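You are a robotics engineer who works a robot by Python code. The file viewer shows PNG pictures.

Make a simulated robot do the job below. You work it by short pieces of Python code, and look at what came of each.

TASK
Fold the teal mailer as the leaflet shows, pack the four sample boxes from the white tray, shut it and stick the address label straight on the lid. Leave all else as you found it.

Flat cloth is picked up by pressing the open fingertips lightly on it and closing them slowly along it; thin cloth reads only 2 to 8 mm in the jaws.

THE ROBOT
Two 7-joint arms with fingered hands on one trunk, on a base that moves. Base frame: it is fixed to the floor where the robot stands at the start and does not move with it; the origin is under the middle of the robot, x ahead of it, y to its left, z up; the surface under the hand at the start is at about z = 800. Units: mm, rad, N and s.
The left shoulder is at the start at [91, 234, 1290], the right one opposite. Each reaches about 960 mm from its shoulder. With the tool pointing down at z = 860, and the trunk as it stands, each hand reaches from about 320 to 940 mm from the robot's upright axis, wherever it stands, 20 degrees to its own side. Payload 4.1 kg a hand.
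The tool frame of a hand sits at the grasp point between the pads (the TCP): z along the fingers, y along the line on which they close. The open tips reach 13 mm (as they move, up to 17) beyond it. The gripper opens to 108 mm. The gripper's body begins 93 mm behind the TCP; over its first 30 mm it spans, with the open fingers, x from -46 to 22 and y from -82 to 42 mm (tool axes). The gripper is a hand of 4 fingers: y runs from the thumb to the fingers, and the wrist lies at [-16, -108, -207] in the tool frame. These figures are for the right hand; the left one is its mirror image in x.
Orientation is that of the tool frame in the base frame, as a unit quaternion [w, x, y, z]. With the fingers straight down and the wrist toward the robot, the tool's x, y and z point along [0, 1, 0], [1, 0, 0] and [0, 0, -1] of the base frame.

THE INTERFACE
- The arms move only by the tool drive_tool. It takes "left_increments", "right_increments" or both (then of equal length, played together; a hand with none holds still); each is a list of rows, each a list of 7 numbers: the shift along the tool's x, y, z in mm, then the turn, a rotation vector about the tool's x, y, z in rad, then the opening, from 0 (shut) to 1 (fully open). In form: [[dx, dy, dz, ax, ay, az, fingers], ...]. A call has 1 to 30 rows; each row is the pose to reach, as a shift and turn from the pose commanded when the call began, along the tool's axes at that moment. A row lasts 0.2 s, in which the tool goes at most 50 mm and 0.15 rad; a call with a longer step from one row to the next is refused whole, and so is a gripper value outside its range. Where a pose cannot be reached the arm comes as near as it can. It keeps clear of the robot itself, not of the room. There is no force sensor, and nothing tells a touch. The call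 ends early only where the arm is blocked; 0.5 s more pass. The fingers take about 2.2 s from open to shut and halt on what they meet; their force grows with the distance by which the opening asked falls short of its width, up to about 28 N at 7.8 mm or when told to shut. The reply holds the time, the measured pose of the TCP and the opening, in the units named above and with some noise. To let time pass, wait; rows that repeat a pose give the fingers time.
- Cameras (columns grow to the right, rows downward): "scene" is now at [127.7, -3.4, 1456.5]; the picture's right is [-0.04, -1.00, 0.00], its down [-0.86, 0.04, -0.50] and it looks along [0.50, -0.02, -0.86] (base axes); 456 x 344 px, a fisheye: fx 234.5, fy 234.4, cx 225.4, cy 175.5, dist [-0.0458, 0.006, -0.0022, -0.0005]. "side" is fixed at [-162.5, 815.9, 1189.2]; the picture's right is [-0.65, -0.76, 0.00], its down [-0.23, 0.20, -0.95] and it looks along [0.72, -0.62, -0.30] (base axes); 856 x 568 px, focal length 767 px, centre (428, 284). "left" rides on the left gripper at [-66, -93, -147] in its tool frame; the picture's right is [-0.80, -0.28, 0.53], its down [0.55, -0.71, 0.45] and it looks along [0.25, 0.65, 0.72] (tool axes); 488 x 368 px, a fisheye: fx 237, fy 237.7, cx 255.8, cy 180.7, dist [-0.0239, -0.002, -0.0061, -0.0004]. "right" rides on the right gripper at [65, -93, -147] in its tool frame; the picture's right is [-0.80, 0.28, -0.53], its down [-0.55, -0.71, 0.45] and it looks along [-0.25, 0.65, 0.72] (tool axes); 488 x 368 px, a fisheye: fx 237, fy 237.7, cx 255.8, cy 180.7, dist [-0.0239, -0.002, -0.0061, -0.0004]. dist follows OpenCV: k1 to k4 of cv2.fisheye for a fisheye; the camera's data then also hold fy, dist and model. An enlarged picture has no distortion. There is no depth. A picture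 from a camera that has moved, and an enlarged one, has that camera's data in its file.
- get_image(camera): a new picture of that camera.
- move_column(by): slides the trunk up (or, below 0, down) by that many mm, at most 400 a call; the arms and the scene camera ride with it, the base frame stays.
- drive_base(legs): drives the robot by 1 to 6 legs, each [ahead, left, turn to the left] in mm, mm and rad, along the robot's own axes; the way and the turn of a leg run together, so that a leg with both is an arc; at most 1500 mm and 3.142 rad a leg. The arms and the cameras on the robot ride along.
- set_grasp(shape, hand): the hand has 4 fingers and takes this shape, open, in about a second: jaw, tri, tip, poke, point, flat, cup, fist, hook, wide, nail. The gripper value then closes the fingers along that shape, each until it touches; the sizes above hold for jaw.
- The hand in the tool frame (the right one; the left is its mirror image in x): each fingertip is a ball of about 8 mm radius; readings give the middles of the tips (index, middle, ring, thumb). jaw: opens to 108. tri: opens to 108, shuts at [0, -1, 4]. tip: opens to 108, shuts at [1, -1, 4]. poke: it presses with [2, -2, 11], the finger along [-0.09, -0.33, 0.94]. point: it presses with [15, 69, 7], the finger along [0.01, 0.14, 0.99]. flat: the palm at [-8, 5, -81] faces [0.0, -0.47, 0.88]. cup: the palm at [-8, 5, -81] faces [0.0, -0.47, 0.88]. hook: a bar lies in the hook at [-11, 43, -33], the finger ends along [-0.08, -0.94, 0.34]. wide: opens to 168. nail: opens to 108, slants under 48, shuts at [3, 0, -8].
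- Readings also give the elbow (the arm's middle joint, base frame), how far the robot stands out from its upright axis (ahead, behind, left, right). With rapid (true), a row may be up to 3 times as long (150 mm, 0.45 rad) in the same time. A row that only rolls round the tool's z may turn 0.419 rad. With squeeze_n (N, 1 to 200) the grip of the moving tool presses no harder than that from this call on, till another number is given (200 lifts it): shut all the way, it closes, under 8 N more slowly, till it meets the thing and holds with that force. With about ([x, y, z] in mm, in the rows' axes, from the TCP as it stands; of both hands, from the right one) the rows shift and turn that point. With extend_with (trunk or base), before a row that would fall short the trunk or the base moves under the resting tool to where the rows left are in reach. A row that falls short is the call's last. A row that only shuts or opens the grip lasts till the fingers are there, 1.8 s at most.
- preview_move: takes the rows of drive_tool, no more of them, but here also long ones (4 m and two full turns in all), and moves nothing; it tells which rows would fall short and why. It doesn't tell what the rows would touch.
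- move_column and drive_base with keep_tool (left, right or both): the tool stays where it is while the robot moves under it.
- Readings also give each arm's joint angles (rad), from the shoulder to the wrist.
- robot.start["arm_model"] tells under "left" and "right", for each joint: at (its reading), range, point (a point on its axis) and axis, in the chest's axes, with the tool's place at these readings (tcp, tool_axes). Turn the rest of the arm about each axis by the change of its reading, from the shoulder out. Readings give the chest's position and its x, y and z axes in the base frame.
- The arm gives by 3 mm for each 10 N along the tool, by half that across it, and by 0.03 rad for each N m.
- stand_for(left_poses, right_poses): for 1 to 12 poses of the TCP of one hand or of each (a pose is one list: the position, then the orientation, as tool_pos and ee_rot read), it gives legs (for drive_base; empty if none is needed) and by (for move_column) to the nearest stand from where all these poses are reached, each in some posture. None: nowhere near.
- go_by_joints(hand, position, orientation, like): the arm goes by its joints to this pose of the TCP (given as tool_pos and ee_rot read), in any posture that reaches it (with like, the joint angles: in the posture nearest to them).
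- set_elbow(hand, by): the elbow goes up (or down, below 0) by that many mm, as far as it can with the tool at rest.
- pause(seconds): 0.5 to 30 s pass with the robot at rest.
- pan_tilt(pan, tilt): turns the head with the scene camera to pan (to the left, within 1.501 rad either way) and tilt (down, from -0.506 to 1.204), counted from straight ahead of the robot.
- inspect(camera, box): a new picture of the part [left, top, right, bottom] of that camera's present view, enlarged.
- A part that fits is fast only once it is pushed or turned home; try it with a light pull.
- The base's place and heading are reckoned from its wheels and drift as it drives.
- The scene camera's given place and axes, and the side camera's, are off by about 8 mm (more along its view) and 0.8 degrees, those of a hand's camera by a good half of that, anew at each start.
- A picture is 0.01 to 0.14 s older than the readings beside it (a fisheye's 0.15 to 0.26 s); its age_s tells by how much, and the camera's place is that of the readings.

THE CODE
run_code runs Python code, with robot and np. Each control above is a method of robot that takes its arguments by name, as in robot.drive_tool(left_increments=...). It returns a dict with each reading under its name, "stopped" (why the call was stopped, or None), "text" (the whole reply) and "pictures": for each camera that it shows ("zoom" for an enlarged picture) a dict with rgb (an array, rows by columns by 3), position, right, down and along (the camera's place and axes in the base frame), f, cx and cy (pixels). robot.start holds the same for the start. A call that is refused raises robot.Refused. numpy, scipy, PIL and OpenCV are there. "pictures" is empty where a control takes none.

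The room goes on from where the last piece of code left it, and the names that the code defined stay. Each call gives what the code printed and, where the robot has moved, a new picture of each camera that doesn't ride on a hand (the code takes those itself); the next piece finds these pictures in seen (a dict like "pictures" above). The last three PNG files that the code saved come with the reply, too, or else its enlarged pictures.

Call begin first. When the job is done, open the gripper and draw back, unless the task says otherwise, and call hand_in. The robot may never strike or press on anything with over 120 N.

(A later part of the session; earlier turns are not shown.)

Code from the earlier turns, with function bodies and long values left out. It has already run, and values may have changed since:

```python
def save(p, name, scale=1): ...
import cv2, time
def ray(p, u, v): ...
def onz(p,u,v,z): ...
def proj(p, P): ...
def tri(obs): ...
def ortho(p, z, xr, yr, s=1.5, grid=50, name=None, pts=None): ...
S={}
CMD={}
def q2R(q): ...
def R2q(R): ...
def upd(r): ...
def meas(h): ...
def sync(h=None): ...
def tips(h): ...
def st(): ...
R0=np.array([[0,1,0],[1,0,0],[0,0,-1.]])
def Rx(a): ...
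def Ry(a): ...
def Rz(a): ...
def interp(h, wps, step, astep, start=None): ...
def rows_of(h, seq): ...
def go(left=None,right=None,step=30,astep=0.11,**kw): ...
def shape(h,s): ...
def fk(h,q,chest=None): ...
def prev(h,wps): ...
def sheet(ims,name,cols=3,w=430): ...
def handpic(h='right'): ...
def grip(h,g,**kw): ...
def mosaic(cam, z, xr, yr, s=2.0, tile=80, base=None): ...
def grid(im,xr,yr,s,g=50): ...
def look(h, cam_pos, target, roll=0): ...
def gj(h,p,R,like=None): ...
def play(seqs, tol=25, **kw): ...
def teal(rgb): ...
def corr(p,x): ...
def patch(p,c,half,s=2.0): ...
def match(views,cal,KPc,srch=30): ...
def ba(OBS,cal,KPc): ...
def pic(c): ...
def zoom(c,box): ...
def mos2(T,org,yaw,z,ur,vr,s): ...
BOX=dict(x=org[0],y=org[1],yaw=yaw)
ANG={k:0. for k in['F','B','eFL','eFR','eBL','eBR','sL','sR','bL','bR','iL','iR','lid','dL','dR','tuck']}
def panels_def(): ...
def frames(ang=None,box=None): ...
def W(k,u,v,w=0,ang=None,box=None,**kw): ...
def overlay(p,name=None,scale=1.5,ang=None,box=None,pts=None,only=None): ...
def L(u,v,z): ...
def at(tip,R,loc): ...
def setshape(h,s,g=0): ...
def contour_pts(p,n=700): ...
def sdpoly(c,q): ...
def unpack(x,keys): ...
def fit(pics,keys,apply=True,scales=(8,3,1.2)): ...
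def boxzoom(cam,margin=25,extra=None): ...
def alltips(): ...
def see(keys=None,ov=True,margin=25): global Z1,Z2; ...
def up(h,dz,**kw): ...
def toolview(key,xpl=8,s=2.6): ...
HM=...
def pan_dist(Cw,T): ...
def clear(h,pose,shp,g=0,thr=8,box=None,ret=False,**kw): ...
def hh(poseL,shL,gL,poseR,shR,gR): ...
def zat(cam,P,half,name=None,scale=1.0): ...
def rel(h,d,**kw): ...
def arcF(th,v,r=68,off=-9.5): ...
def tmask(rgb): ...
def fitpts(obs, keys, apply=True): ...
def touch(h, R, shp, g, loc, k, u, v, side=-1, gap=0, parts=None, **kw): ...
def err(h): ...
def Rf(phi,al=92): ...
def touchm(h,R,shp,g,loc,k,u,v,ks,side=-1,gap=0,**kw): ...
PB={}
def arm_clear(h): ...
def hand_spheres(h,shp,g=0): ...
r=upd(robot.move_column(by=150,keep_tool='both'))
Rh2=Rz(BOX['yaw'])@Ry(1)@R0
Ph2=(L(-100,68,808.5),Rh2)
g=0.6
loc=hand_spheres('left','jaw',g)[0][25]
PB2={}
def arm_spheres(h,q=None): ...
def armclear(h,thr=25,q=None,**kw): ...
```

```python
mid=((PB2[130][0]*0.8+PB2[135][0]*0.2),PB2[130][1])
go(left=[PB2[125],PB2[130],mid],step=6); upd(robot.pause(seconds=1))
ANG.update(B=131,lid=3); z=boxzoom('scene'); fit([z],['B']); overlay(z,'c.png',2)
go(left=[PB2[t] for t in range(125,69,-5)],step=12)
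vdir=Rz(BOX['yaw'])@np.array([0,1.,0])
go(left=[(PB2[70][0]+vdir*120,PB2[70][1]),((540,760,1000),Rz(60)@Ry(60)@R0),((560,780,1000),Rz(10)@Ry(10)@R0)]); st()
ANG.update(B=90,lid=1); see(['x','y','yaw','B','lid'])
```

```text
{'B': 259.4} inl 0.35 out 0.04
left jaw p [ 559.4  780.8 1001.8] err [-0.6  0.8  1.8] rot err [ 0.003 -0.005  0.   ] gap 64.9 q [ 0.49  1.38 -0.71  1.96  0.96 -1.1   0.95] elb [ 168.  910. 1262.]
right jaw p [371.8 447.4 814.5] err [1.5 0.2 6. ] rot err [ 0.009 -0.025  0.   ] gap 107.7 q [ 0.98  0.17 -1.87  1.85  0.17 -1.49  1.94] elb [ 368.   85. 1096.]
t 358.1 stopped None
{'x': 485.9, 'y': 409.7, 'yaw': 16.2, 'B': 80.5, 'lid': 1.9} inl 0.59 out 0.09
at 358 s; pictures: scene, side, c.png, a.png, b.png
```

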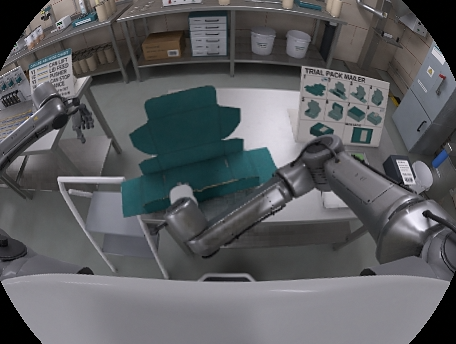

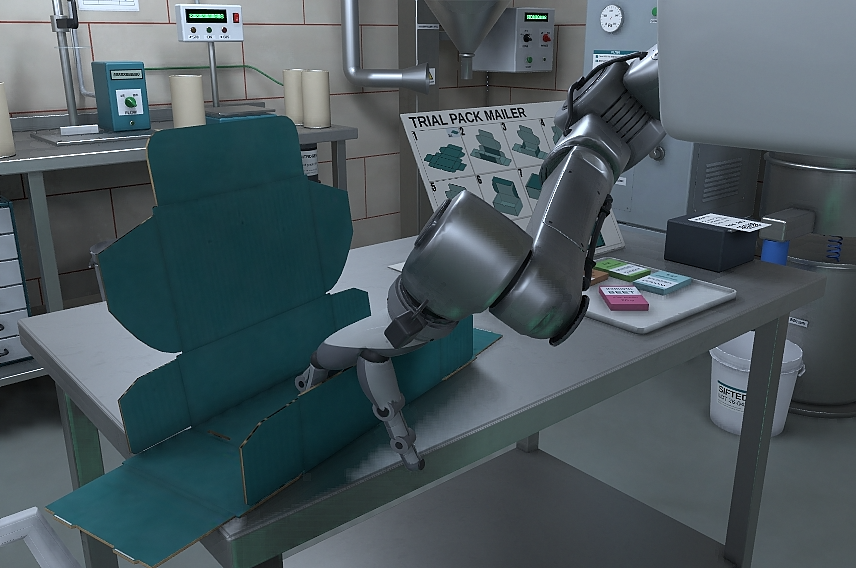

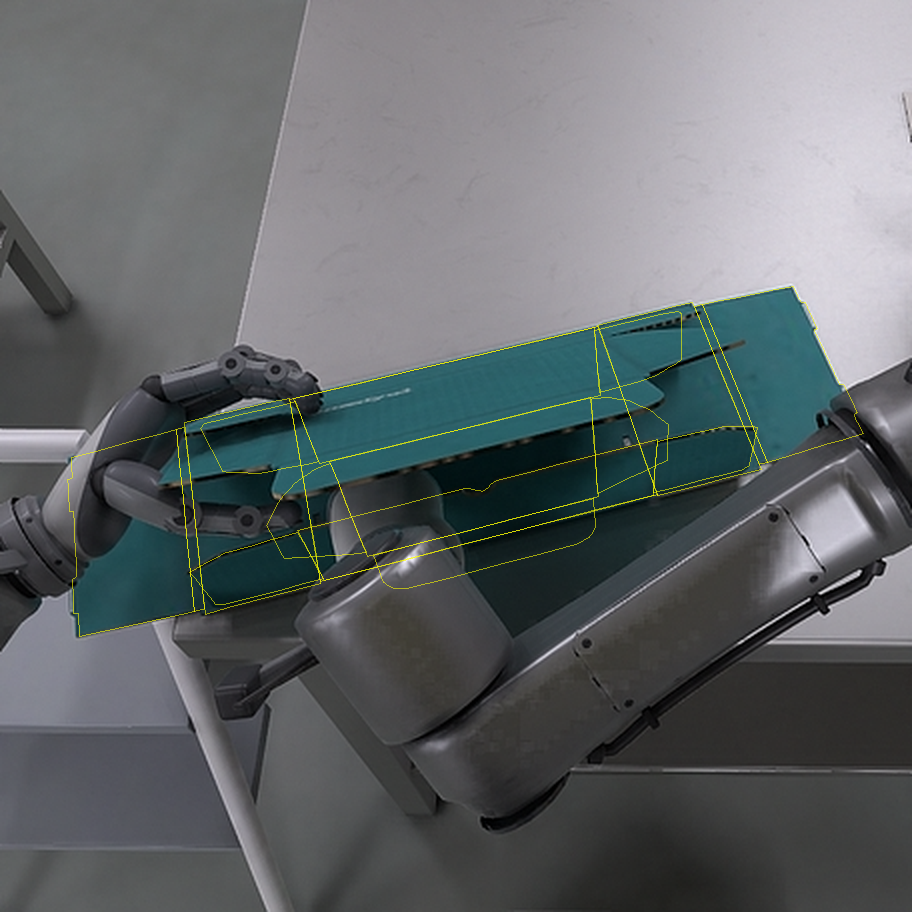

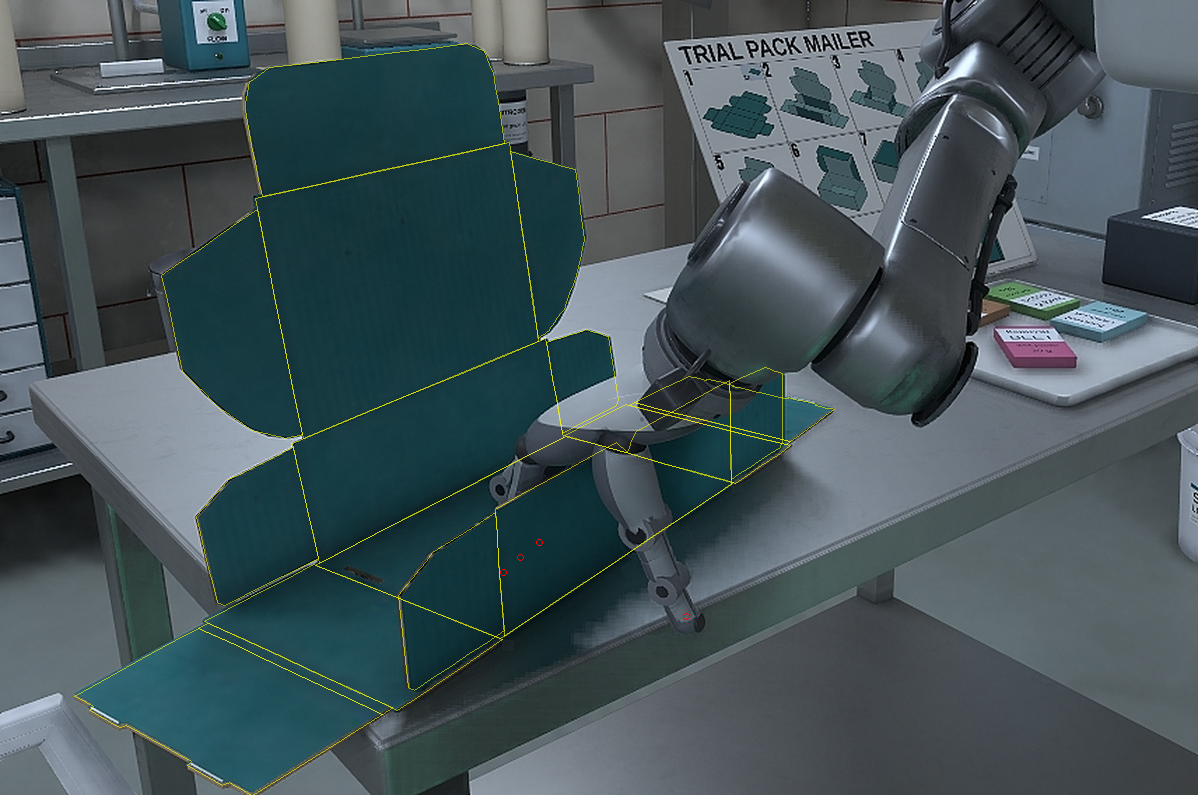

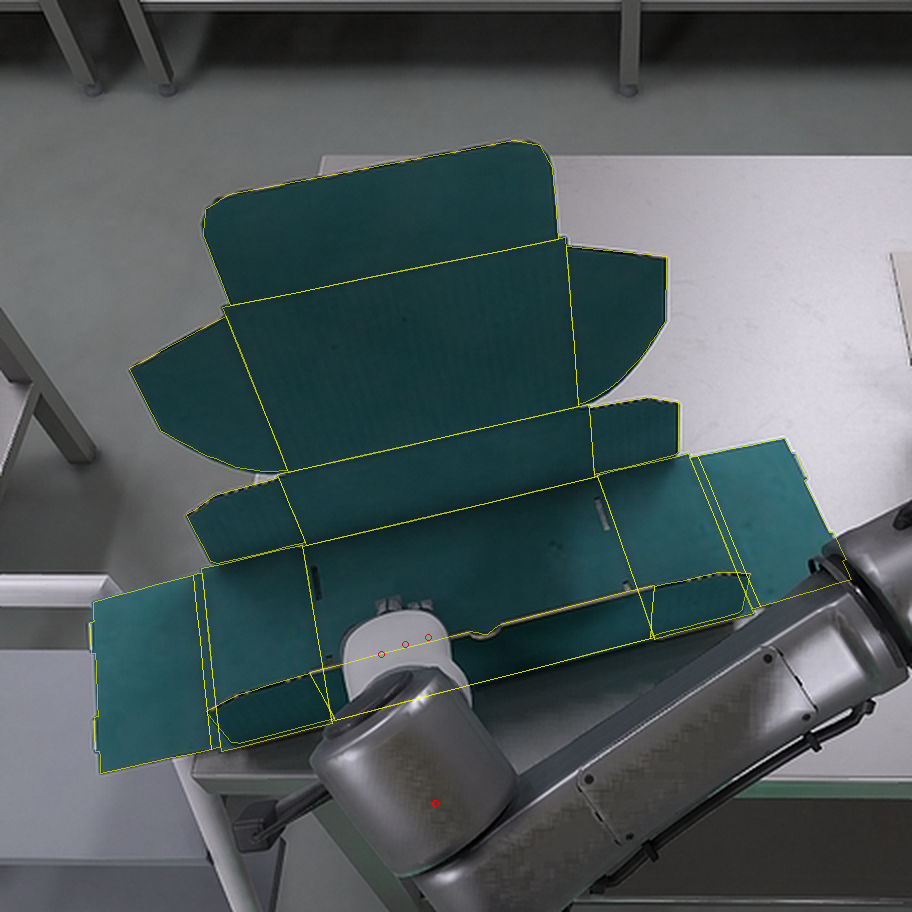

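```python
Bn=ANG['B']; ANG['B']=128
fitpts([(z,2,161,485,'dL',274,178.5),(z,2,745,343,'dR',274,-178.5),(z,2,703,309,'eBR',137,-190)],['B','lid'],apply=False); ANG['B']=Bn
g=0.5; loc=hand_spheres('left','jaw',g)[0][25]
PB2={}
for th in range(70,146,5):
    PB2[th]=touchm('left',Rf(np.interp(th,[70,140],[55,106]),106),'jaw',g,loc,'lid',76.5+122,92,['lid','dL','B','eBL'],B=th,lid=3)
for th in(70,90,110,130,140,145):
    P=PB2[th]; print(th,hh(P,'jaw',g,meas('right'),'jaw',1),clear('left',P,'jaw',g,B=th,lid=3,thr=4),(P[0]+P[1]@[16,-108,-207]).round(0))
for B in(135,138,141): print(B,{k:v for k,v in clear('right',meas('right'),'jaw',1,B=B,lid=3).items() if k not in('base','table')},armclear('right',B=B,lid=3))
```

```text
{'B': 129.2, 'lid': 7.1} res 2.0
70 (140, 'ttip', 'm0') {'lid': {'rtip': 0, 'mtip': 4, 'r2': 2}} [451. 747. 952.]
90 (99, 'ttip', 'i0') {'lid': {'rtip': 0, 'r2': 2}} [405. 734. 945.]
110 (53, 'ttip', 'i0') {'lid': {'rtip': 0, 'r2': 2}} [363. 722. 923.]
130 (19, 'ttip', 'i0') {'lid': {'rtip': 0, 'r2': 2}, 'dL': {'t0': 4}} [328. 712. 887.]
140 (18, 'ttip', 'i0') {'F': {'ttip': -7, 't2': -7}, 'lid': {'rtip': 0, 'r2': 2}, 'eFL': {'t1': -3, 'ttip': -2, 't2': -5}, 'dL': {'t0': 2}} [315. 708. 864.]
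145 (21, 'ttip', 'i0') {'F': {'ttip': -5, 't2': -5}, 'lid': {'rtip': 0, 'r2': 1}, 'eFL': {'t1': -8, 'ttip': -2, 't2': -5, 't0': 1}, 'dL': {'t0': -1}} [308. 706. 858.]
135 {'F': {'r0': 3, 'i0': 3}, 'tuck': {'wrist': -3}} {'tuck': (7, 0)}
138 {'F': {'r0': 3, 'i0': 3}, 'lid': {'m0': 4, 'palm': 1, 'i0': 6}, 'tuck': {'palm': 8, 'flange': -3, 'wrist': -15}} {'tuck': (5, 0)}
141 {'F': {'r0': 3, 'i0': 3}, 'lid': {'r0': -1, 'm0': -5, 'palm': -9, 'i0': -3}, 'tuck': {'palm': -3, 'flange': -18, 'wrist': -22}} {'tuck': (9, 0)}
at 358 s; pictures: none, as the robot has not moved
```

```python
for g in(0.4,0.5,0.6):
  loc=hand_spheres('left','jaw',g)[0][25]
  for al in(100,110):
    for phi in(85,100,112):
      for r_ in(85,100):
        P=touchm('left',Rf(phi,al),'jaw',g,loc,'lid',76.5+r_,96,['lid','dL','B','eBL'],B=140,lid=1)
        c=clear('left',P,'jaw',g,B=140,lid=1,thr=3)
        print(g,al,phi,r_,hh(P,'jaw',g,meas('right'),'jaw',1)[0],{k:{a:b for a,b in v.items() if a[0] in 'tpfwc'} for k,v in c.items()},(P[0]+P[1]@[16,-108,-207]).round(0)[2])
```

```text
0.4 100 85 85 26 {'B': {}, 'lid': {'ttip': -6, 't2': -5}, 'eBL': {'palm': -2}, 'dL': {'t1': -10, 'ttip': -5, 't2': -6, 't0': -13}} 875.0
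0.4 100 85 100 20 {'lid': {'ttip': -6, 't2': -5}, 'dL': {'t1': -10, 'ttip': -5, 't2': -6, 't0': -13}} 884.0
0.4 100 100 85 20 {'B': {}, 'lid': {}, 'eBL': {'palm': -2}, 'iL': {'wrist': 1}, 'dL': {'t0': 2}} 847.0
0.4 100 100 100 16 {'B': {}, 'lid': {}, 'dL': {'t0': 0}} 857.0
0.4 100 112 85 18 {'B': {}, 'eBL': {'palm': -2}, 'iL': {'flange': 2, 'wrist': -17}} 826.0
0.4 100 112 100 14 {'B': {}, 'lid': {}, 'iL': {'wrist': -7}} 835.0
0.4 110 85 85 34 {'B': {}, 'lid': {'ttip': -2}, 'eBL': {'palm': 2}, 'dL': {'t1': -11, 'ttip': -7, 't2': -9, 't0': 3}} 871.0
0.4 110 85 100 29 {'lid': {'ttip': -2}, 'dL': {'t1': -11, 'ttip': -7, 't2': -9, 't0': -3}} 880.0
0.4 110 100 85 30 {'B': {}, 'lid': {}, 'dL': {'t1': -1}} 854.0
0.4 110 100 100 26 {'B': {}, 'lid': {}, 'dL': {'t1': -2, 't0': -4}} 864.0
0.4 110 112 85 28 {'B': {}, 'iL': {'wrist': 1}} 841.0
0.4 110 112 100 24 {'B': {}, 'lid': {}} 850.0
0.5 100 85 85 21 {'B': {}, 'lid': {'ttip': 1, 't2': 2}, 'eBL': {'palm': -1}, 'dL': {'t1': -7, 'ttip': 1, 't2': -1, 't0': -11}} 875.0
0.5 100 85 100 17 {'lid': {'ttip': 0, 't2': 1}, 'dL': {'t1': -7, 'ttip': 0, 't2': -1, 't0': -12}} 885.0
0.5 100 100 85 17 {'B': {}, 'lid': {}, 'eBL': {'palm': -3}, 'iL': {'wrist': 1}} 846.0
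0.5 100 100 100 14 {'B': {}, 'lid': {}} 856.0
0.5 100 112 85 16 {'B': {}, 'eBL': {'palm': -4}, 'iL': {'flange': 0, 'wrist': -18}} 824.0
0.5 100 112 100 15 {'B': {}, 'lid': {}, 'iL': {'wrist': -8}} 833.0
0.5 110 85 85 32 {'B': {}, 'lid': {}, 'eBL': {'palm': 1}, 'dL': {'t1': -12, 'ttip': -1, 't2': -5, 't0': 1}} 872.0
0.5 110 85 100 28 {'lid': {}, 'dL': {'t1': -13, 'ttip': -1, 't2': -5, 't0': -3}} 881.0
0.5 110 100 85 28 {'B': {}, 'lid': {}} 853.0
0.5 110 100 100 26 {'B': {}, 'lid': {}, 'dL': {'t1': 1, 't0': -1}} 863.0
0.5 110 112 85 27 {'B': {}, 'iL': {'wrist': -1}} 839.0
0.5 110 112 100 26 {'B': {}, 'lid': {}} 848.0
0.6 100 85 85 18 {'B': {}, 'lid': {}, 'eBL': {'palm': 2}, 'dL': {'t1': -4, 't0': -9}} 877.0
0.6 100 85 100 16 {'lid': {}, 'dL': {'t1': -4, 't0': -8}} 886.0
0.6 100 100 85 16 {'B': {}, 'lid': {}, 'eBL': {'palm': -1}, 'iL': {'wrist': 1}} 846.0
0.6 100 100 100 16 {'F': {'ttip': 0, 't2': -1}, 'B': {}, 'lid': {}, 'eFL': {'t1': -2, 'ttip': 2, 't2': -3}, 'dL': {}} 855.0
0.6 100 112 85 17 {'B': {}, 'eBL': {'palm': -4}, 'iL': {'flange': -1, 'wrist': -17}} 822.0
0.6 100 112 100 18 {'F': {'ttip': 1, 't2': 1}, 'B': {}, 'lid': {}, 'eFL': {'t1': -1, 't2': -2}, 'iL': {'wrist': -9}} 831.0
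0.6 110 85 85 32 {'B': {}, 'lid': {}, 'eBL': {'palm': -1}, 'dL': {'t1': -11, 't2': 0, 't0': -1}} 872.0
0.6 110 85 100 30 {'lid': {}, 'dL': {'t1': -11, 't2': -1, 't0': -3}} 882.0
0.6 110 100 85 30 {'B': {}, 'lid': {}, 'eBL': {'palm': 1}} 853.0
0.6 110 100 100 29 {'B': {}, 'lid': {}, 'dL': {'t0': 3}} 862.0
0.6 110 112 85 30 {'B': {}, 'eBL': {'palm': 3}, 'iL': {'wrist': -1}} 837.0
0.6 110 112 100 30 {'B': {}, 'lid': {}} 847.0
at 358 s; pictures: none, as the robot has not moved
```

```python
g=0.55; loc=hand_spheres('left','jaw',g)[0][25]
PB2={}
for th in range(70,146,5):
    PB2[th]=touchm('left',Rf(np.interp(th,[70,140],[55,100]),110),'jaw',g,loc,'lid',76.5+np.interp(th,[70,110],[105,88]),96,['lid','dL','B','eBL'],B=th,lid=1)
for th in(70,80,100,120,140):
    P=PB2[th]; print(th,hh(P,'jaw',g,meas('right'),'jaw',1),clear('left',P,'jaw',g,B=max(th,80.5),lid=1,thr=3))
go(left=[((540,760,1000),Rz(60)@Ry(60)@R0,g),(PB2[70][0]+vdir*120,PB2[70][1],g)]); print(armclear('left'))
go(left=PB2[70],step=15)
go(left=[PB2[t] for t in range(75,141,5)],step=8); upd(robot.pause(seconds=1)); st(); print(armclear('left'),S['left_fingertips'])
ANG.update(B=139,lid=1); z=boxzoom('scene'); overlay(z,'c.png',2)
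go(left=[PB2[t] for t in range(135,74,-5)],step=12)
go(left=[(PB2[75][0]+vdir*120,PB2[75][1]),((540,760,1000),Rz(60)@Ry(60)@R0),((560,780,1000),Rz(10)@Ry(10)@R0)])
ANG.update(B=90,lid=1); see(['x','y','yaw','B','lid'])
```

```text
70 (130, 'ttip', 'm1') {'dL': {'t1': 2, 't0': 1}}
80 (113, 'ttip', 'm0') {'B': {'rtip': 2}, 'lid': {'rtip': 0, 'r2': 2}}
100 (75, 'ttip', 'i0') {'B': {'rtip': 0, 'r2': 2}, 'lid': {'rtip': 0, 'r2': 2}}
120 (45, 'ttip', 'i0') {'B': {'rtip': 0, 'r2': 2}, 'lid': {'rtip': 1}}
140 (28, 'ttip', 'i0') {'B': {'rtip': 0, 'r2': 2}, 'lid': {'rtip': 1}, 'eBL': {'palm': 3}}
{}
left jaw p [443.3 514.3 877. ] err [1.8 0.5 0.9] rot err [ 0.003 -0.011  0.006] gap 60.0 q [-0.12  0.47 -0.02  1.61  2.15 -1.   -0.31] elb [ 30. 719. 975.]
right jaw p [372.4 447.5 814.7] err [2.1 0.3 6.2] rot err [ 0.008 -0.029  0.   ] gap 108.0 q [ 0.98  0.17 -1.87  1.84  0.17 -1.49  1.94] elb [ 364.   86. 1097.]
t 372.7 stopped None
{'iL': (15, 0)} [[-8.1, 37.0, 4.1], [9.8, 37.8, 3.6], [27.2, 38.0, 0.1], [3.9, -38.2, 3.0]]
{'x': 486.0, 'y': 409.9, 'yaw': 16.1, 'B': 90.5, 'lid': 2.2} inl 0.6 out 0.1
at 382 s; pictures: scene, side, c.png, a.png, b.png
```

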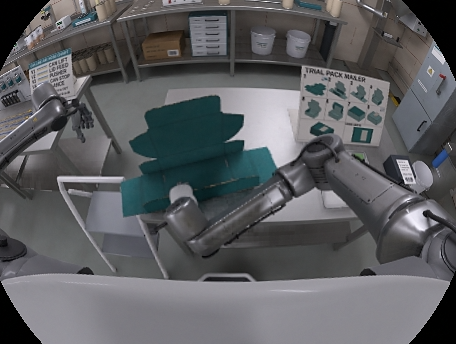

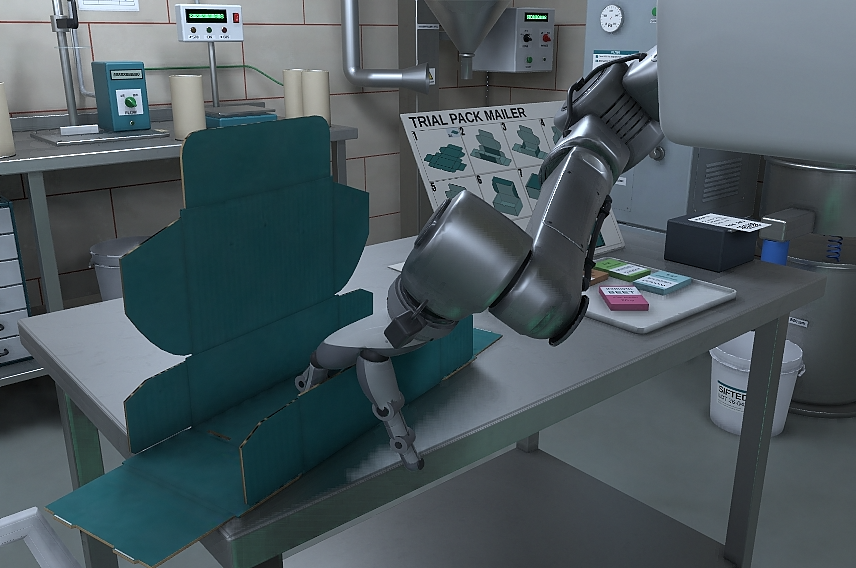

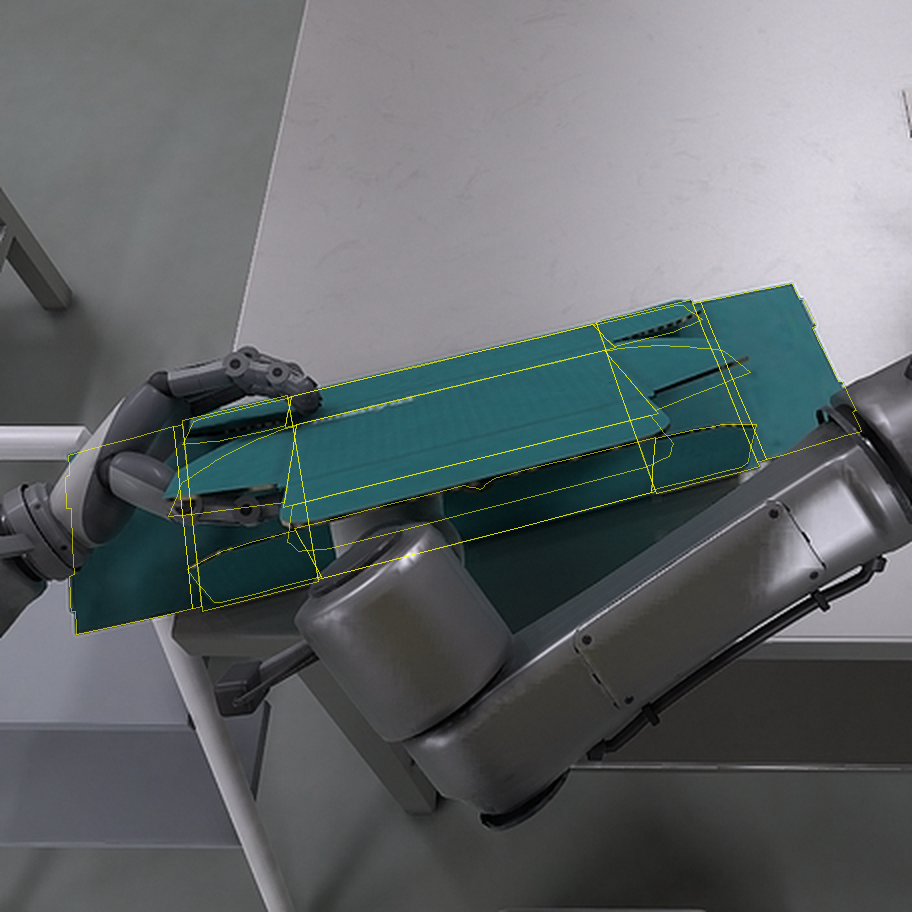

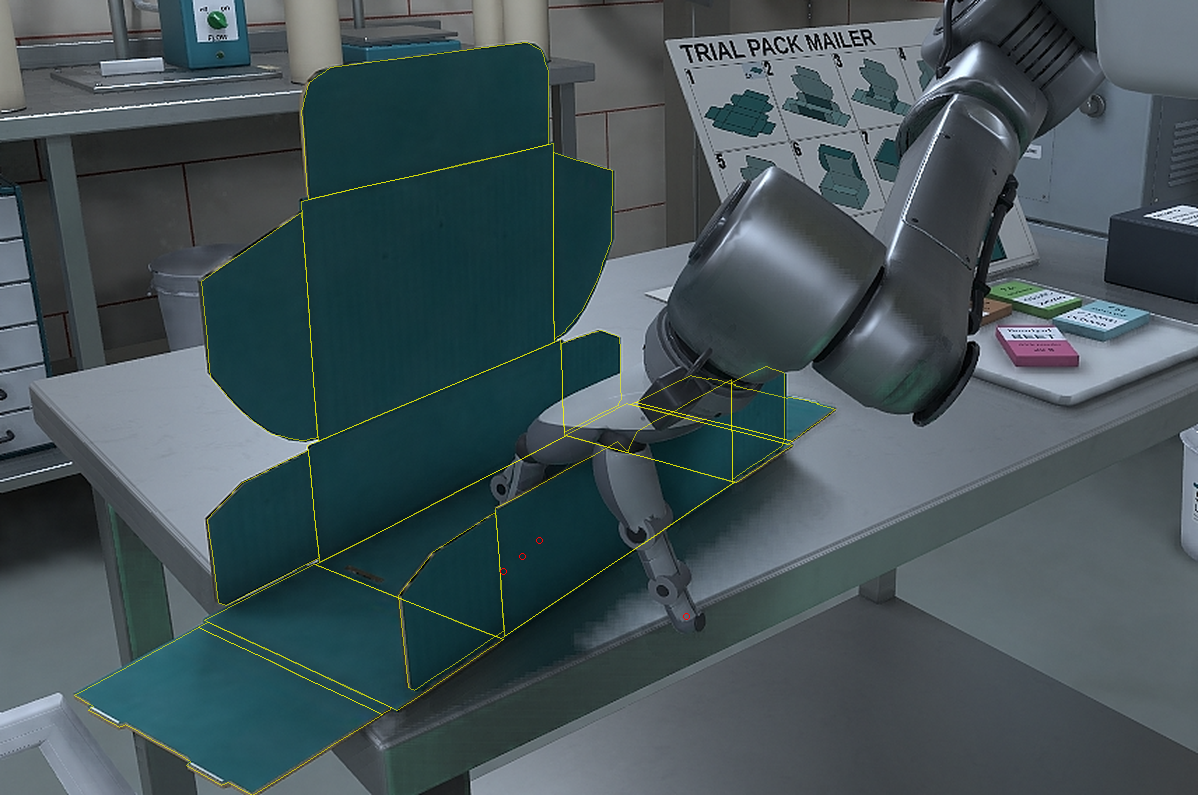

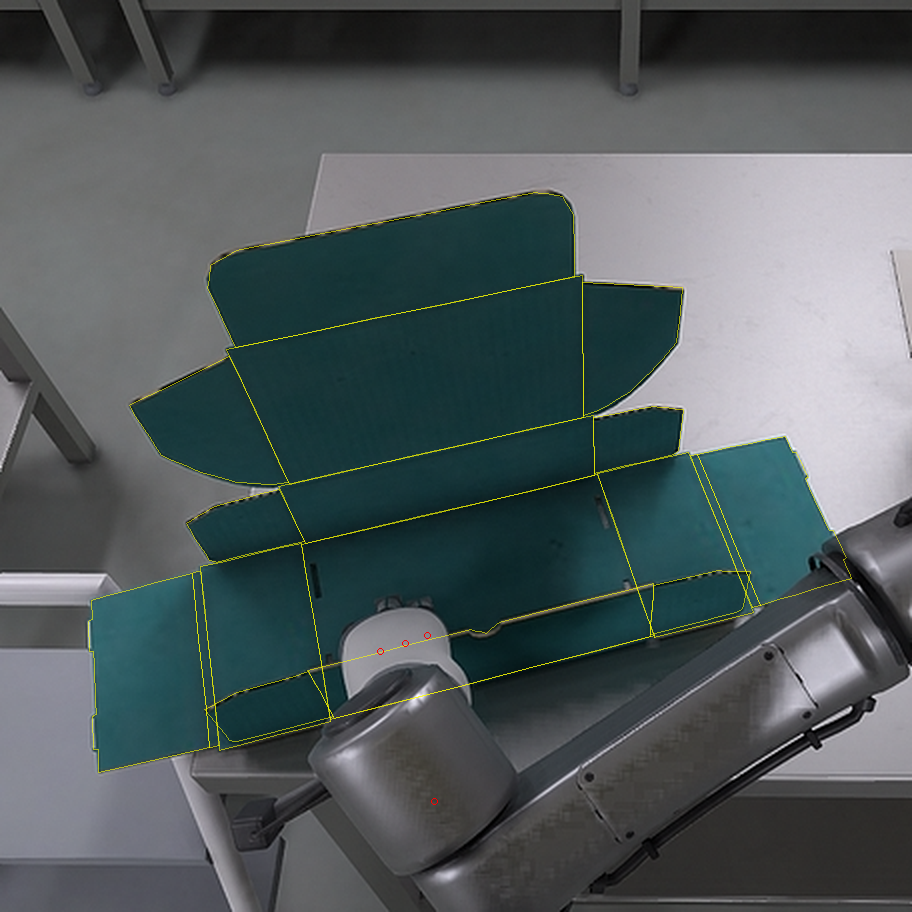

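```python
def minclear(h,pose,shp,g,skip=(),target=None,**kw):
    C,r,n=hand_spheres(h,shp,g); Cw=C@pose[1].T+pose[0]; a=dict(ANG); a.update(kw); D=pan_dist(Cw,frames(a)); best=(99,'','')
    D['table']=np.sqrt(np.maximum(337-Cw[:,0],0)**2+np.maximum(Cw[:,1]-598,0)**2+np.maximum(Cw[:,2]-800,0)**2)
    nl=np.array([-265,0,152.])/np.hypot(265,152); dl=(Cw-[659,39,800])@nl
    D['leaflet']=np.sqrt(np.maximum(dl,0)**2+np.maximum(Cw[:,1]-40,0)**2+np.maximum(Cw[:,2]-1065,0)**2)
    sk=np.array([x in skip for x in n])
    for k,d in D.items():
        e=d-r
        if target and k in target: e=np.where(sk,99,e)
        if e.min()<best[0]: best=(round(float(e.min()),1),k,n[int(e.argmin())])
    return best
def Rhand(h,yaw,pitch,roll=0):
    s=1 if h=='right' else -1
    return Rz(BOX['yaw']+s*yaw)@Ry(pitch)@Rx(s*roll)@R0
def ear_path(h,k,y0,y1,pitch,roll,loc,phis,r=56,zz=32):
    t=-1 if k[1]=='F' else 1; s=1 if k[2]=='L' else -1; out={}
    for ph in phis:
        R=Rhand(h,np.interp(ph,[0,135],[y0,y1]),pitch,roll)
        out[ph]=at(W(k,t*(76.5+zz),s*(118+r),-9.5,**{k:ph}),R,loc)
    return out
def ear_search(h,k,loc,**other):
    res=[]
    for y0 in(50,70,90,110):
      for y1 in(50,70,90,110):
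        for pitch in(-5,-15,-25):
          for roll in(-15,0,15):
            P=ear_path(h,k,y0,y1,pitch,roll,loc,(-8,0,30,60,90,115,140))
            m=min(minclear(h,P[ph],'point',0,('itip','i2'),(k,),**{k:max(ph,0)},**other) for ph in P)
            res.append((m,y0,y1,pitch,roll))
    res.sort(key=lambda x:-x[0][0]); return res
t=time.time()
for x in ear_search('left','eBL',(-14,67,0))[:6]: print(x)
for x in ear_search('left','eFL',(-14,67,0),eBL=93)[:6]: print(x)
print(time.time()-t)
```

```text
((9.6, 'eBL', 'i1'), 110, 50, -25, 15)
((7.7, 'eBL', 'i1'), 110, 50, -15, 15)
((7.3, 'eBL', 'i1'), 110, 70, -25, 15)
((5.8, 'eBL', 'i1'), 90, 50, -15, 15)
((5.8, 'eBL', 'i1'), 90, 50, -25, 15)
((5.8, 'eBL', 'i1'), 90, 70, -25, 15)
((7.8, 'eFL', 'i1'), 50, 90, -25, 0)
((5.8, 'eFL', 'i1'), 50, 90, -15, 0)
((5.1, 'eBL', 'm1'), 50, 110, -25, -15)
((5.1, 'eBL', 'm1'), 70, 110, -25, -15)
((4.9, 'eFL', 'i1'), 90, 110, -25, -15)
((4.3, 'eFL', 'i1'), 50, 70, -25, 0)
7.238296747207642
at 382 s; pictures: none, as the robot has not moved
```

```python
def hold(h,u,v,yaw,g=1.0,press=809.5,pitch=1.0,top=905):
    R=Rhand(h,yaw,pitch); P=(L(u,v,press),R)
    print('hold clear',minclear(h,(P[0]+[0,0,5],R),'jaw',g,('itip','mtip','rtip','ttip','i2','m2','r2','t2'),('base','table','sL','sR')))
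    go(**{h:[(L(u,v,top),R,g),(L(u,v,826),R,g)]},step=20); go(**{h:P},step=4); print('hold err',err(h),armclear(h))
def lift(h,z,**kw):
    p,R=CMD[h]; go(**{h:(np.array([p[0],p[1],z]),R)},**kw)
go(right=(CMD['right'][0]+Rz(BOX['yaw'])@np.array([6,0,20.]),None),step=8); lift('right',905)
hold('right',-12,-35,75)
lp=setshape('left','point'); print(lp)
EP=ear_path('left','eBL',110,50,-25,15,lp[0],list(range(-15,146,5)))
print(min(hh(EP[p],'point',0,meas('right'),'jaw',1) for p in EP))
ud=Rz(BOX['yaw'])@np.array([1.,0,0]); vd=Rz(BOX['yaw'])@np.array([0,1.,0])
A=(EP[-15][0]+vd*50+[0,0,25],EP[-15][1])
prev('left',[(A[0]+[0,0,80],A[1]),A]+[EP[p] for p in(-15,45,90,135)])
```

```text
hold clear (20.5, 'base', 'i1')
hold err [2.1 1.3 5.4] {}
[[-14.8  67.4   0.2]
 [ 10.3  -7.8 -60.2]
 [ 27.   -9.8 -67.4]
 [-11.1  33.9 -28.4]]
(39, 'itip', 'm1')
left hand would fall short: row 2, 3 (row 2: the arm is stretched; short by 44.0 mm and 0.0 rad; another posture of the arm reaches the last pose; with extend_with the robot looks for a place from which the rows are in reach)
left fingertips at the last pose, as now bent (base frame): [[491.0, 499.0, 833.0], [438.0, 583.0, 848.0], [446.0, 599.0, 849.0], [462.0, 532.0, 843.0]]
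at 392 s; pictures: scene, side
```

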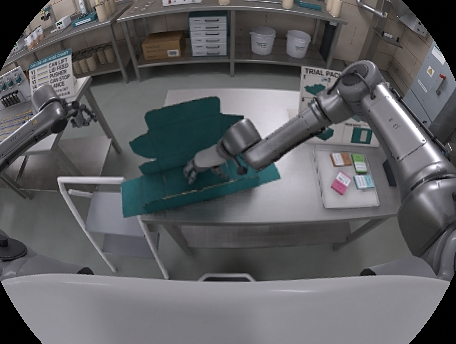

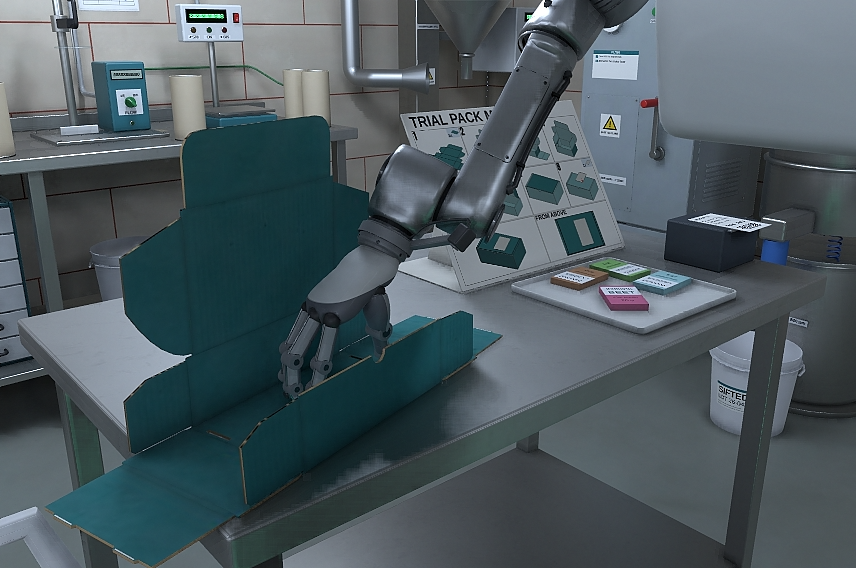

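```python
def column(by,holder=None):
    if holder: P=CMD[holder]; up(holder,12,step=6)
    r=upd(robot.move_column(by=by,keep_tool='both')); sync()
    if r['stopped']: print(r['stopped'])
    if holder: go(**{holder:P},step=4)
column(-80,'right')
go(left=[(A[0]+[0,0,80],A[1])]); print(armclear('left',thr=120))
go(left=A,step=15); print(armclear('left',thr=80))
go(left=EP[-15],step=10); print(armclear('left',thr=80))
go(left=[EP[p] for p in range(-10,71,5)],step=8); st(); print(armclear('left',thr=60))
ANG['eBL']=70; see()
```

```text
{}
{}
{}
left point p [456.9 619.  804.7] err [0.2 1.8 4.1] rot err [-0.004  0.001  0.018] gap 0.0 q [ 0.14  1.07 -0.38  1.74  2.13 -0.95 -1.12] elb [ 114.  875. 1052.]
right jaw p [482.8 372.9 815. ] err [-1.4 -0.   5.5] rot err [ 0.03  -0.005  0.01 ] gap 108.2 q [ 1.55  0.52 -2.16  1.8   0.61 -0.06  0.79] elb [ 440.   14. 1255.]
t 407.1 stopped None
{}
at 407 s; pictures: scene, side, a.png, b.png
```

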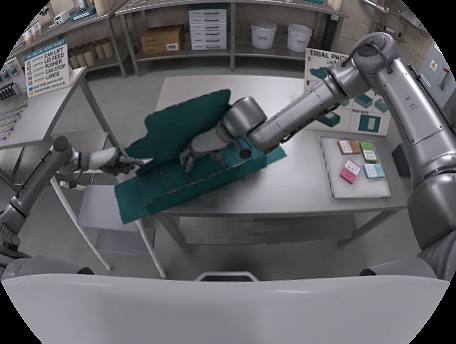

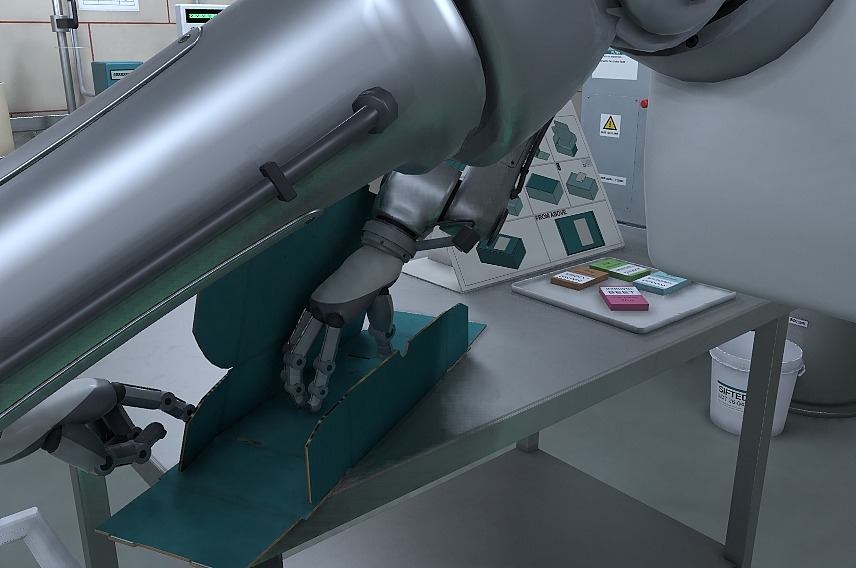

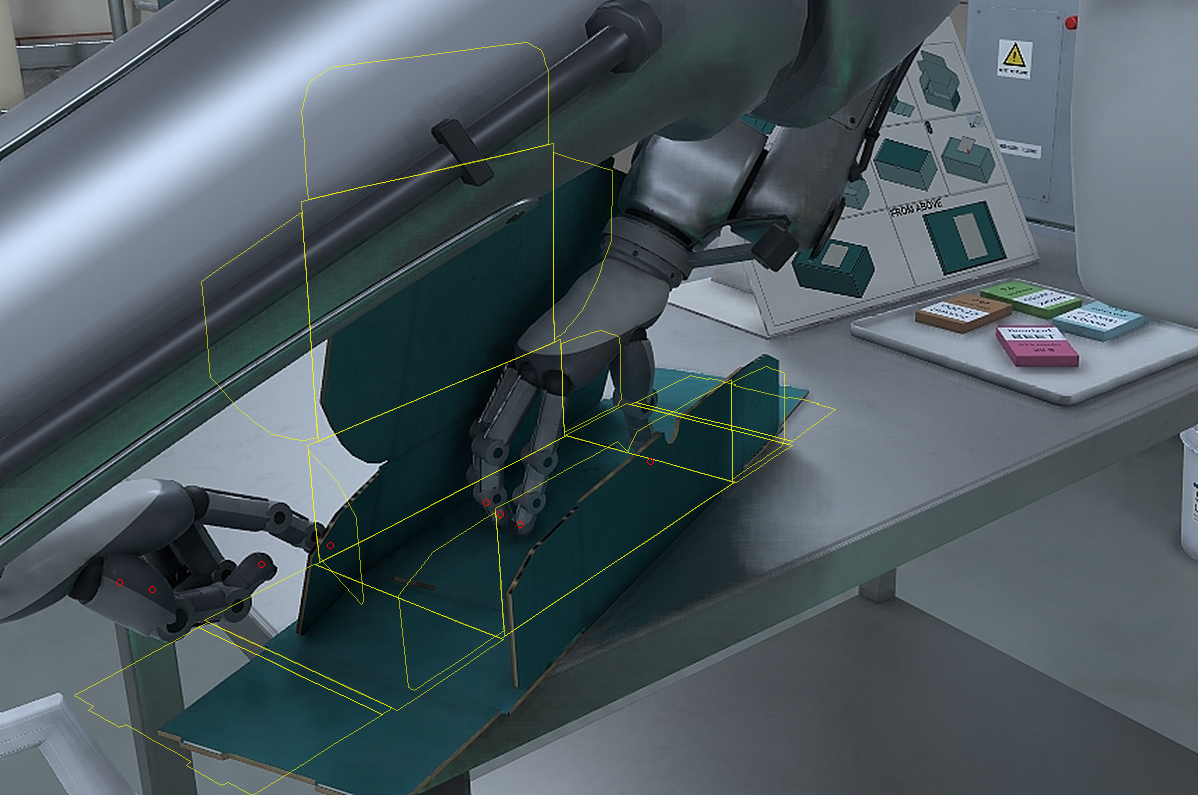

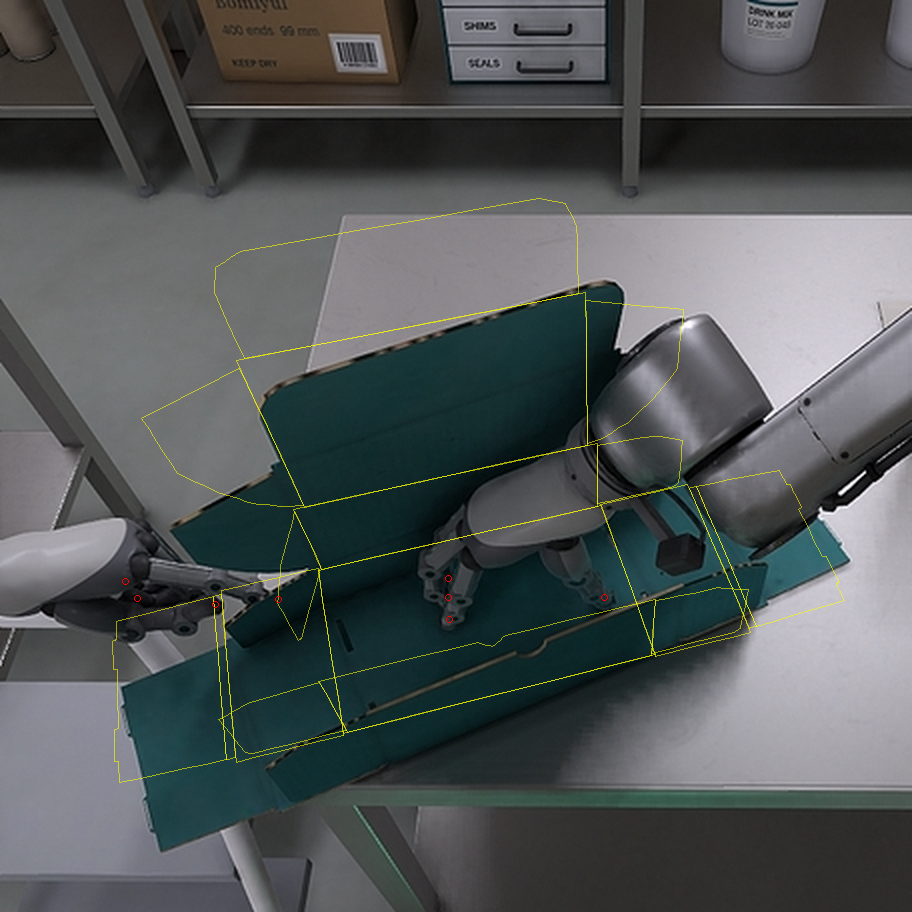

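```python
go(left=[EP[p] for p in (55,40,25,10,-5)]+[A,(A[0]+[0,30,80],A[1])],step=15)
go(left=((520,800,1000),Rz(-20)@R0))
BOX.update(x=468,y=385,yaw=27); ANG.update(eBL=5)
see(['x','y','yaw','B','eBL'])
```

```text
{'x': 475.9, 'y': 393.9, 'yaw': 26.3, 'B': 97.4, 'eBL': 3.6} inl 0.46 out 0.06
at 415 s; pictures: scene, side, a.png, b.png
```

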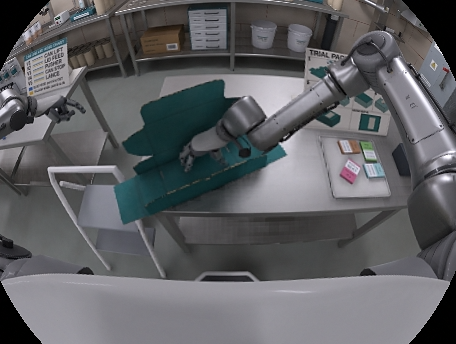

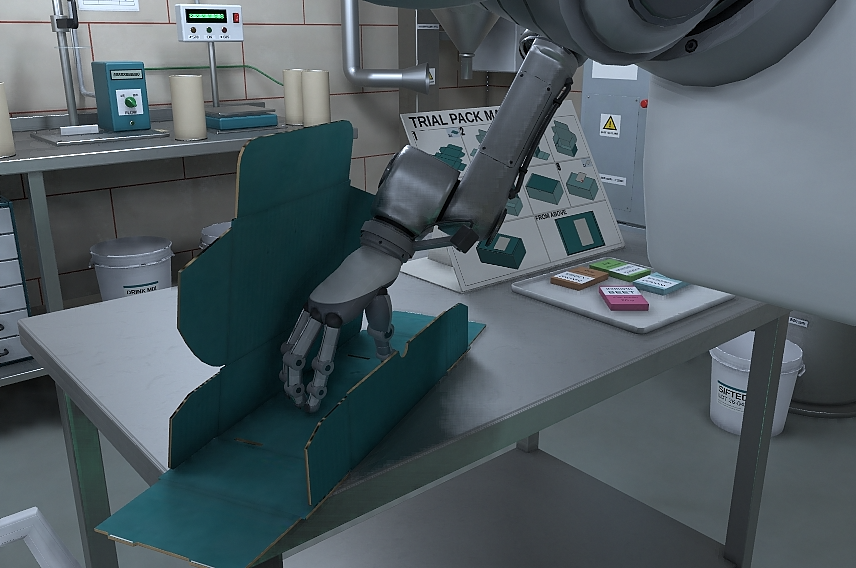

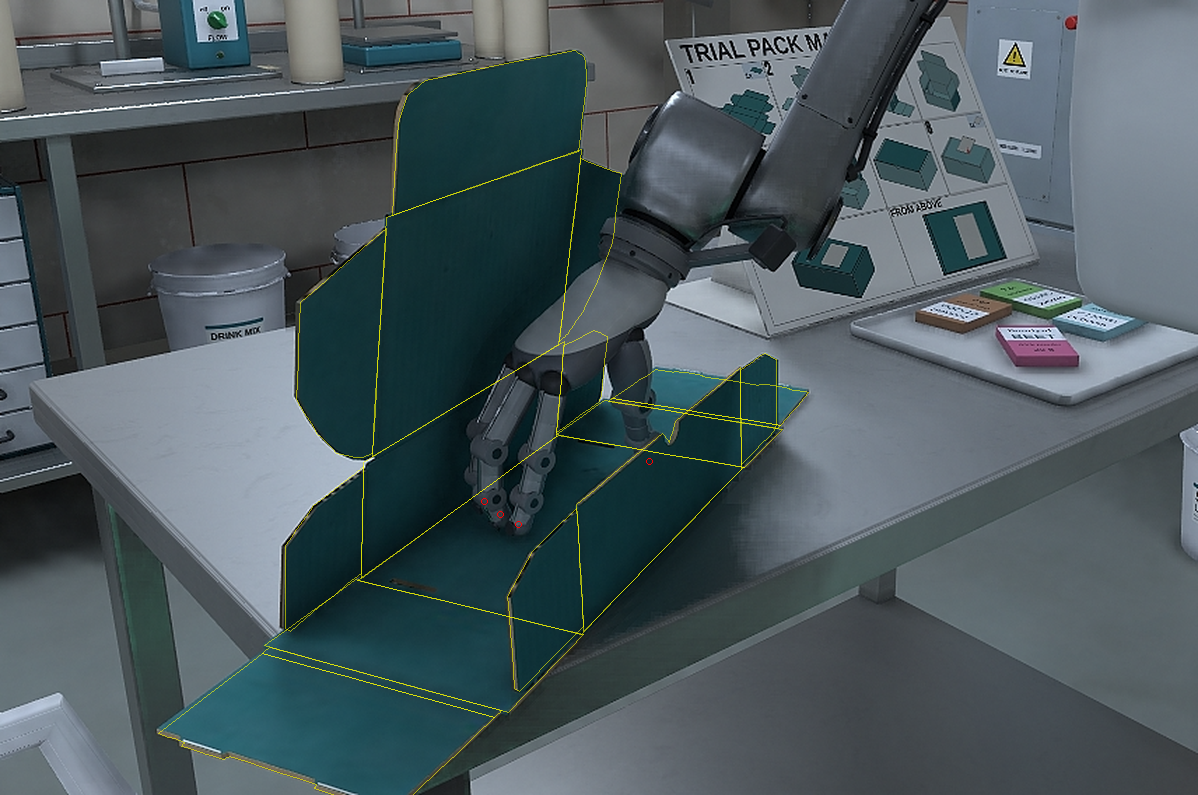

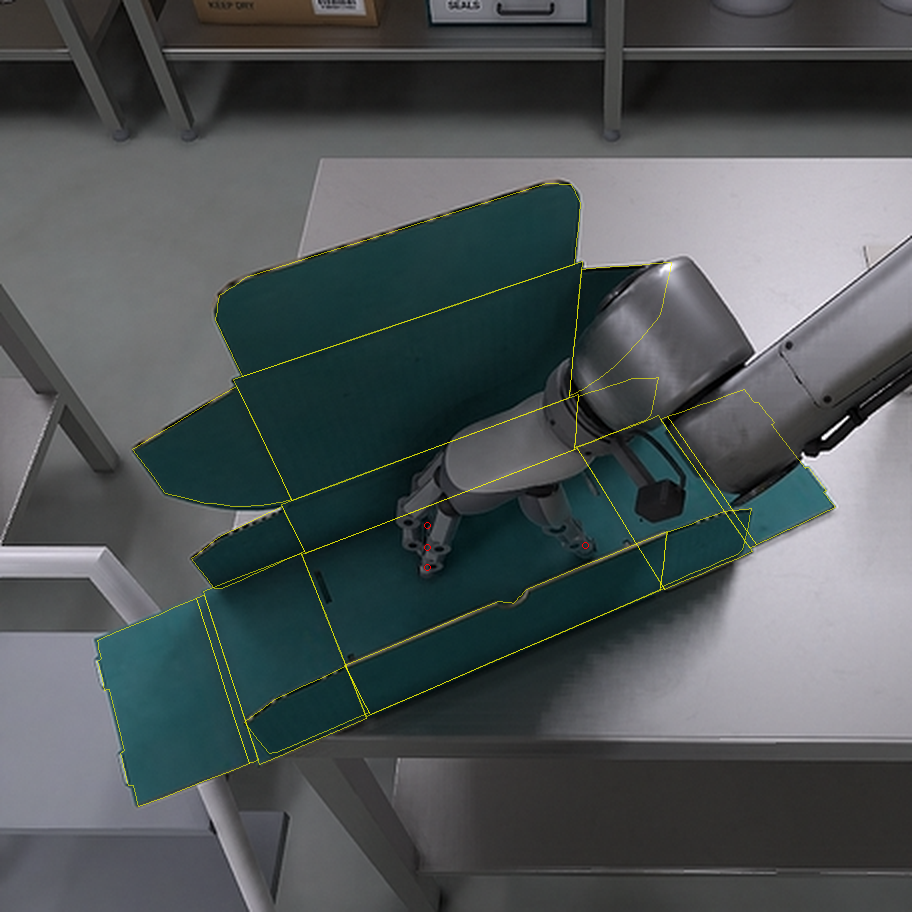

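```python
def drag(h,x,y,yaw,v=-35,over=5,z=848):
    Rg=Rz(BOX['yaw'])@R0; u=-76.5+(ANG['F']-90)*0.75+1
    go(**{h:[(L(u,v,915),Rg,0.4),(L(u,v,z),Rg,0.4)]},step=20)
    grip(h,0,squeeze_n=22); upd(robot.pause(seconds=0.4))
    b0=dict(BOX); d=yaw-b0['yaw']; wp=[]
    for t in np.linspace(0,1,9)[1:]:
        BOX.update(x=b0['x']+(x-b0['x'])*t,y=b0['y']+(y-b0['y'])*t,yaw=b0['yaw']+d*t)
        wp.append((L(u,v,z+1),Rz(BOX['yaw']+(np.sign(d)*over*t if abs(d)>2 else 0))@R0))
    go(**{h:wp},step=8,astep=0.04); go(**{h:(CMD[h][0],Rz(yaw)@R0)})
    grip(h,0.45,squeeze_n=200); upd(robot.pause(seconds=0.4)); lift(h,915,step=15)
up('right',15,step=6); go(right=(CMD['right'][0]-Rz(26)@np.array([15,0,0.])+[0,0,85],None),step=15)
column(80)
drag('right',482,365,0)
see(['x','y','yaw','B','eBL'])
```

```text
Traceback (most recent call last):
  File "code57", line 14, in <module>
    drag('right',482,365,0)
    ~~~~^^^^^^^^^^^^^^^^^^^
  File "code57", line 5, in drag
    grip(h,0,squeeze_n=22); upd(robot.pause(seconds=0.4))
                                ~~~~~~~~~~~^^^^^^^^^^^^^
Refused: 0.4 is not a number from 0.5 to 30
at 425 s; pictures: scene, side
```

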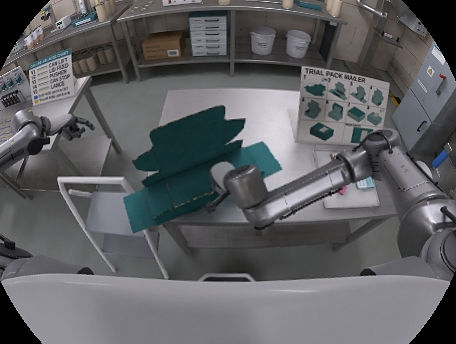

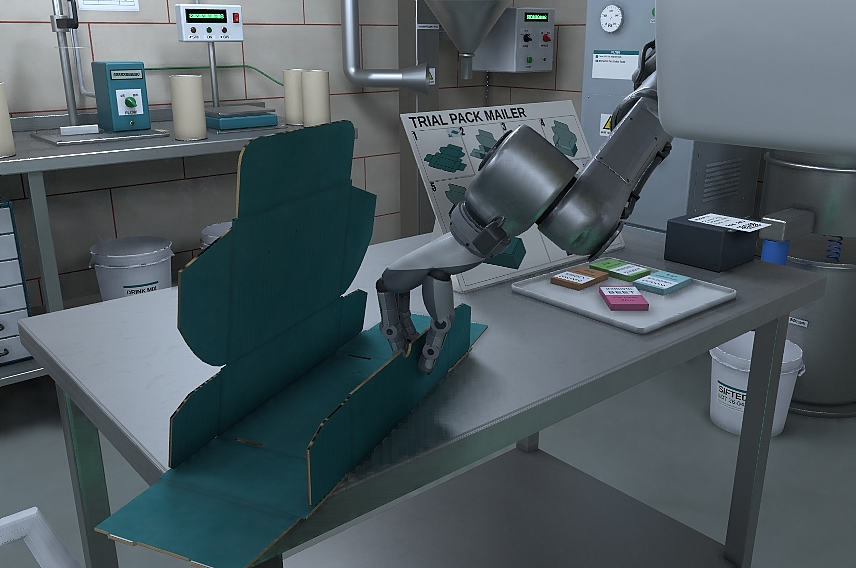

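```python
def wait(s=0.5): upd(robot.pause(seconds=max(0.5,s)))
def drag(h,x,y,yaw,v=-35,over=4,z=848,held=False):
    Rg=Rz(BOX['yaw'])@R0; u=-76.5+(ANG['F']-90)*0.75+1
    if not held:
        go(**{h:[(L(u,v,915),Rg,0.4),(L(u,v,z),Rg,0.4)]},step=20)
        grip(h,0,squeeze_n=22); wait()
    b0=dict(BOX); d=yaw-b0['yaw']; wp=[]
    for t in np.linspace(0,1,9)[1:]:
        BOX.update(x=b0['x']+(x-b0['x'])*t,y=b0['y']+(y-b0['y'])*t,yaw=b0['yaw']+d*t)
        wp.append((L(u,v,z+1),Rz(BOX['yaw']+(np.sign(d)*over*t if abs(d)>2 else 0))@R0))
    go(**{h:wp},step=8,astep=0.04); go(**{h:(CMD[h][0],Rz(yaw)@R0)})
    grip(h,0.45,squeeze_n=200); wait(); lift(h,915,step=15)
drag('right',482,365,0,held=True)
go(right=((420,150,930),Rz(10)@R0))
see(['x','y','yaw','B','eBL'])
```

```text
{'x': 480.3, 'y': 356.4, 'yaw': -5.9, 'B': 97.0, 'eBL': 4.1} inl 0.59 out 0.1
at 435 s; pictures: scene, side, a.png, b.png
```

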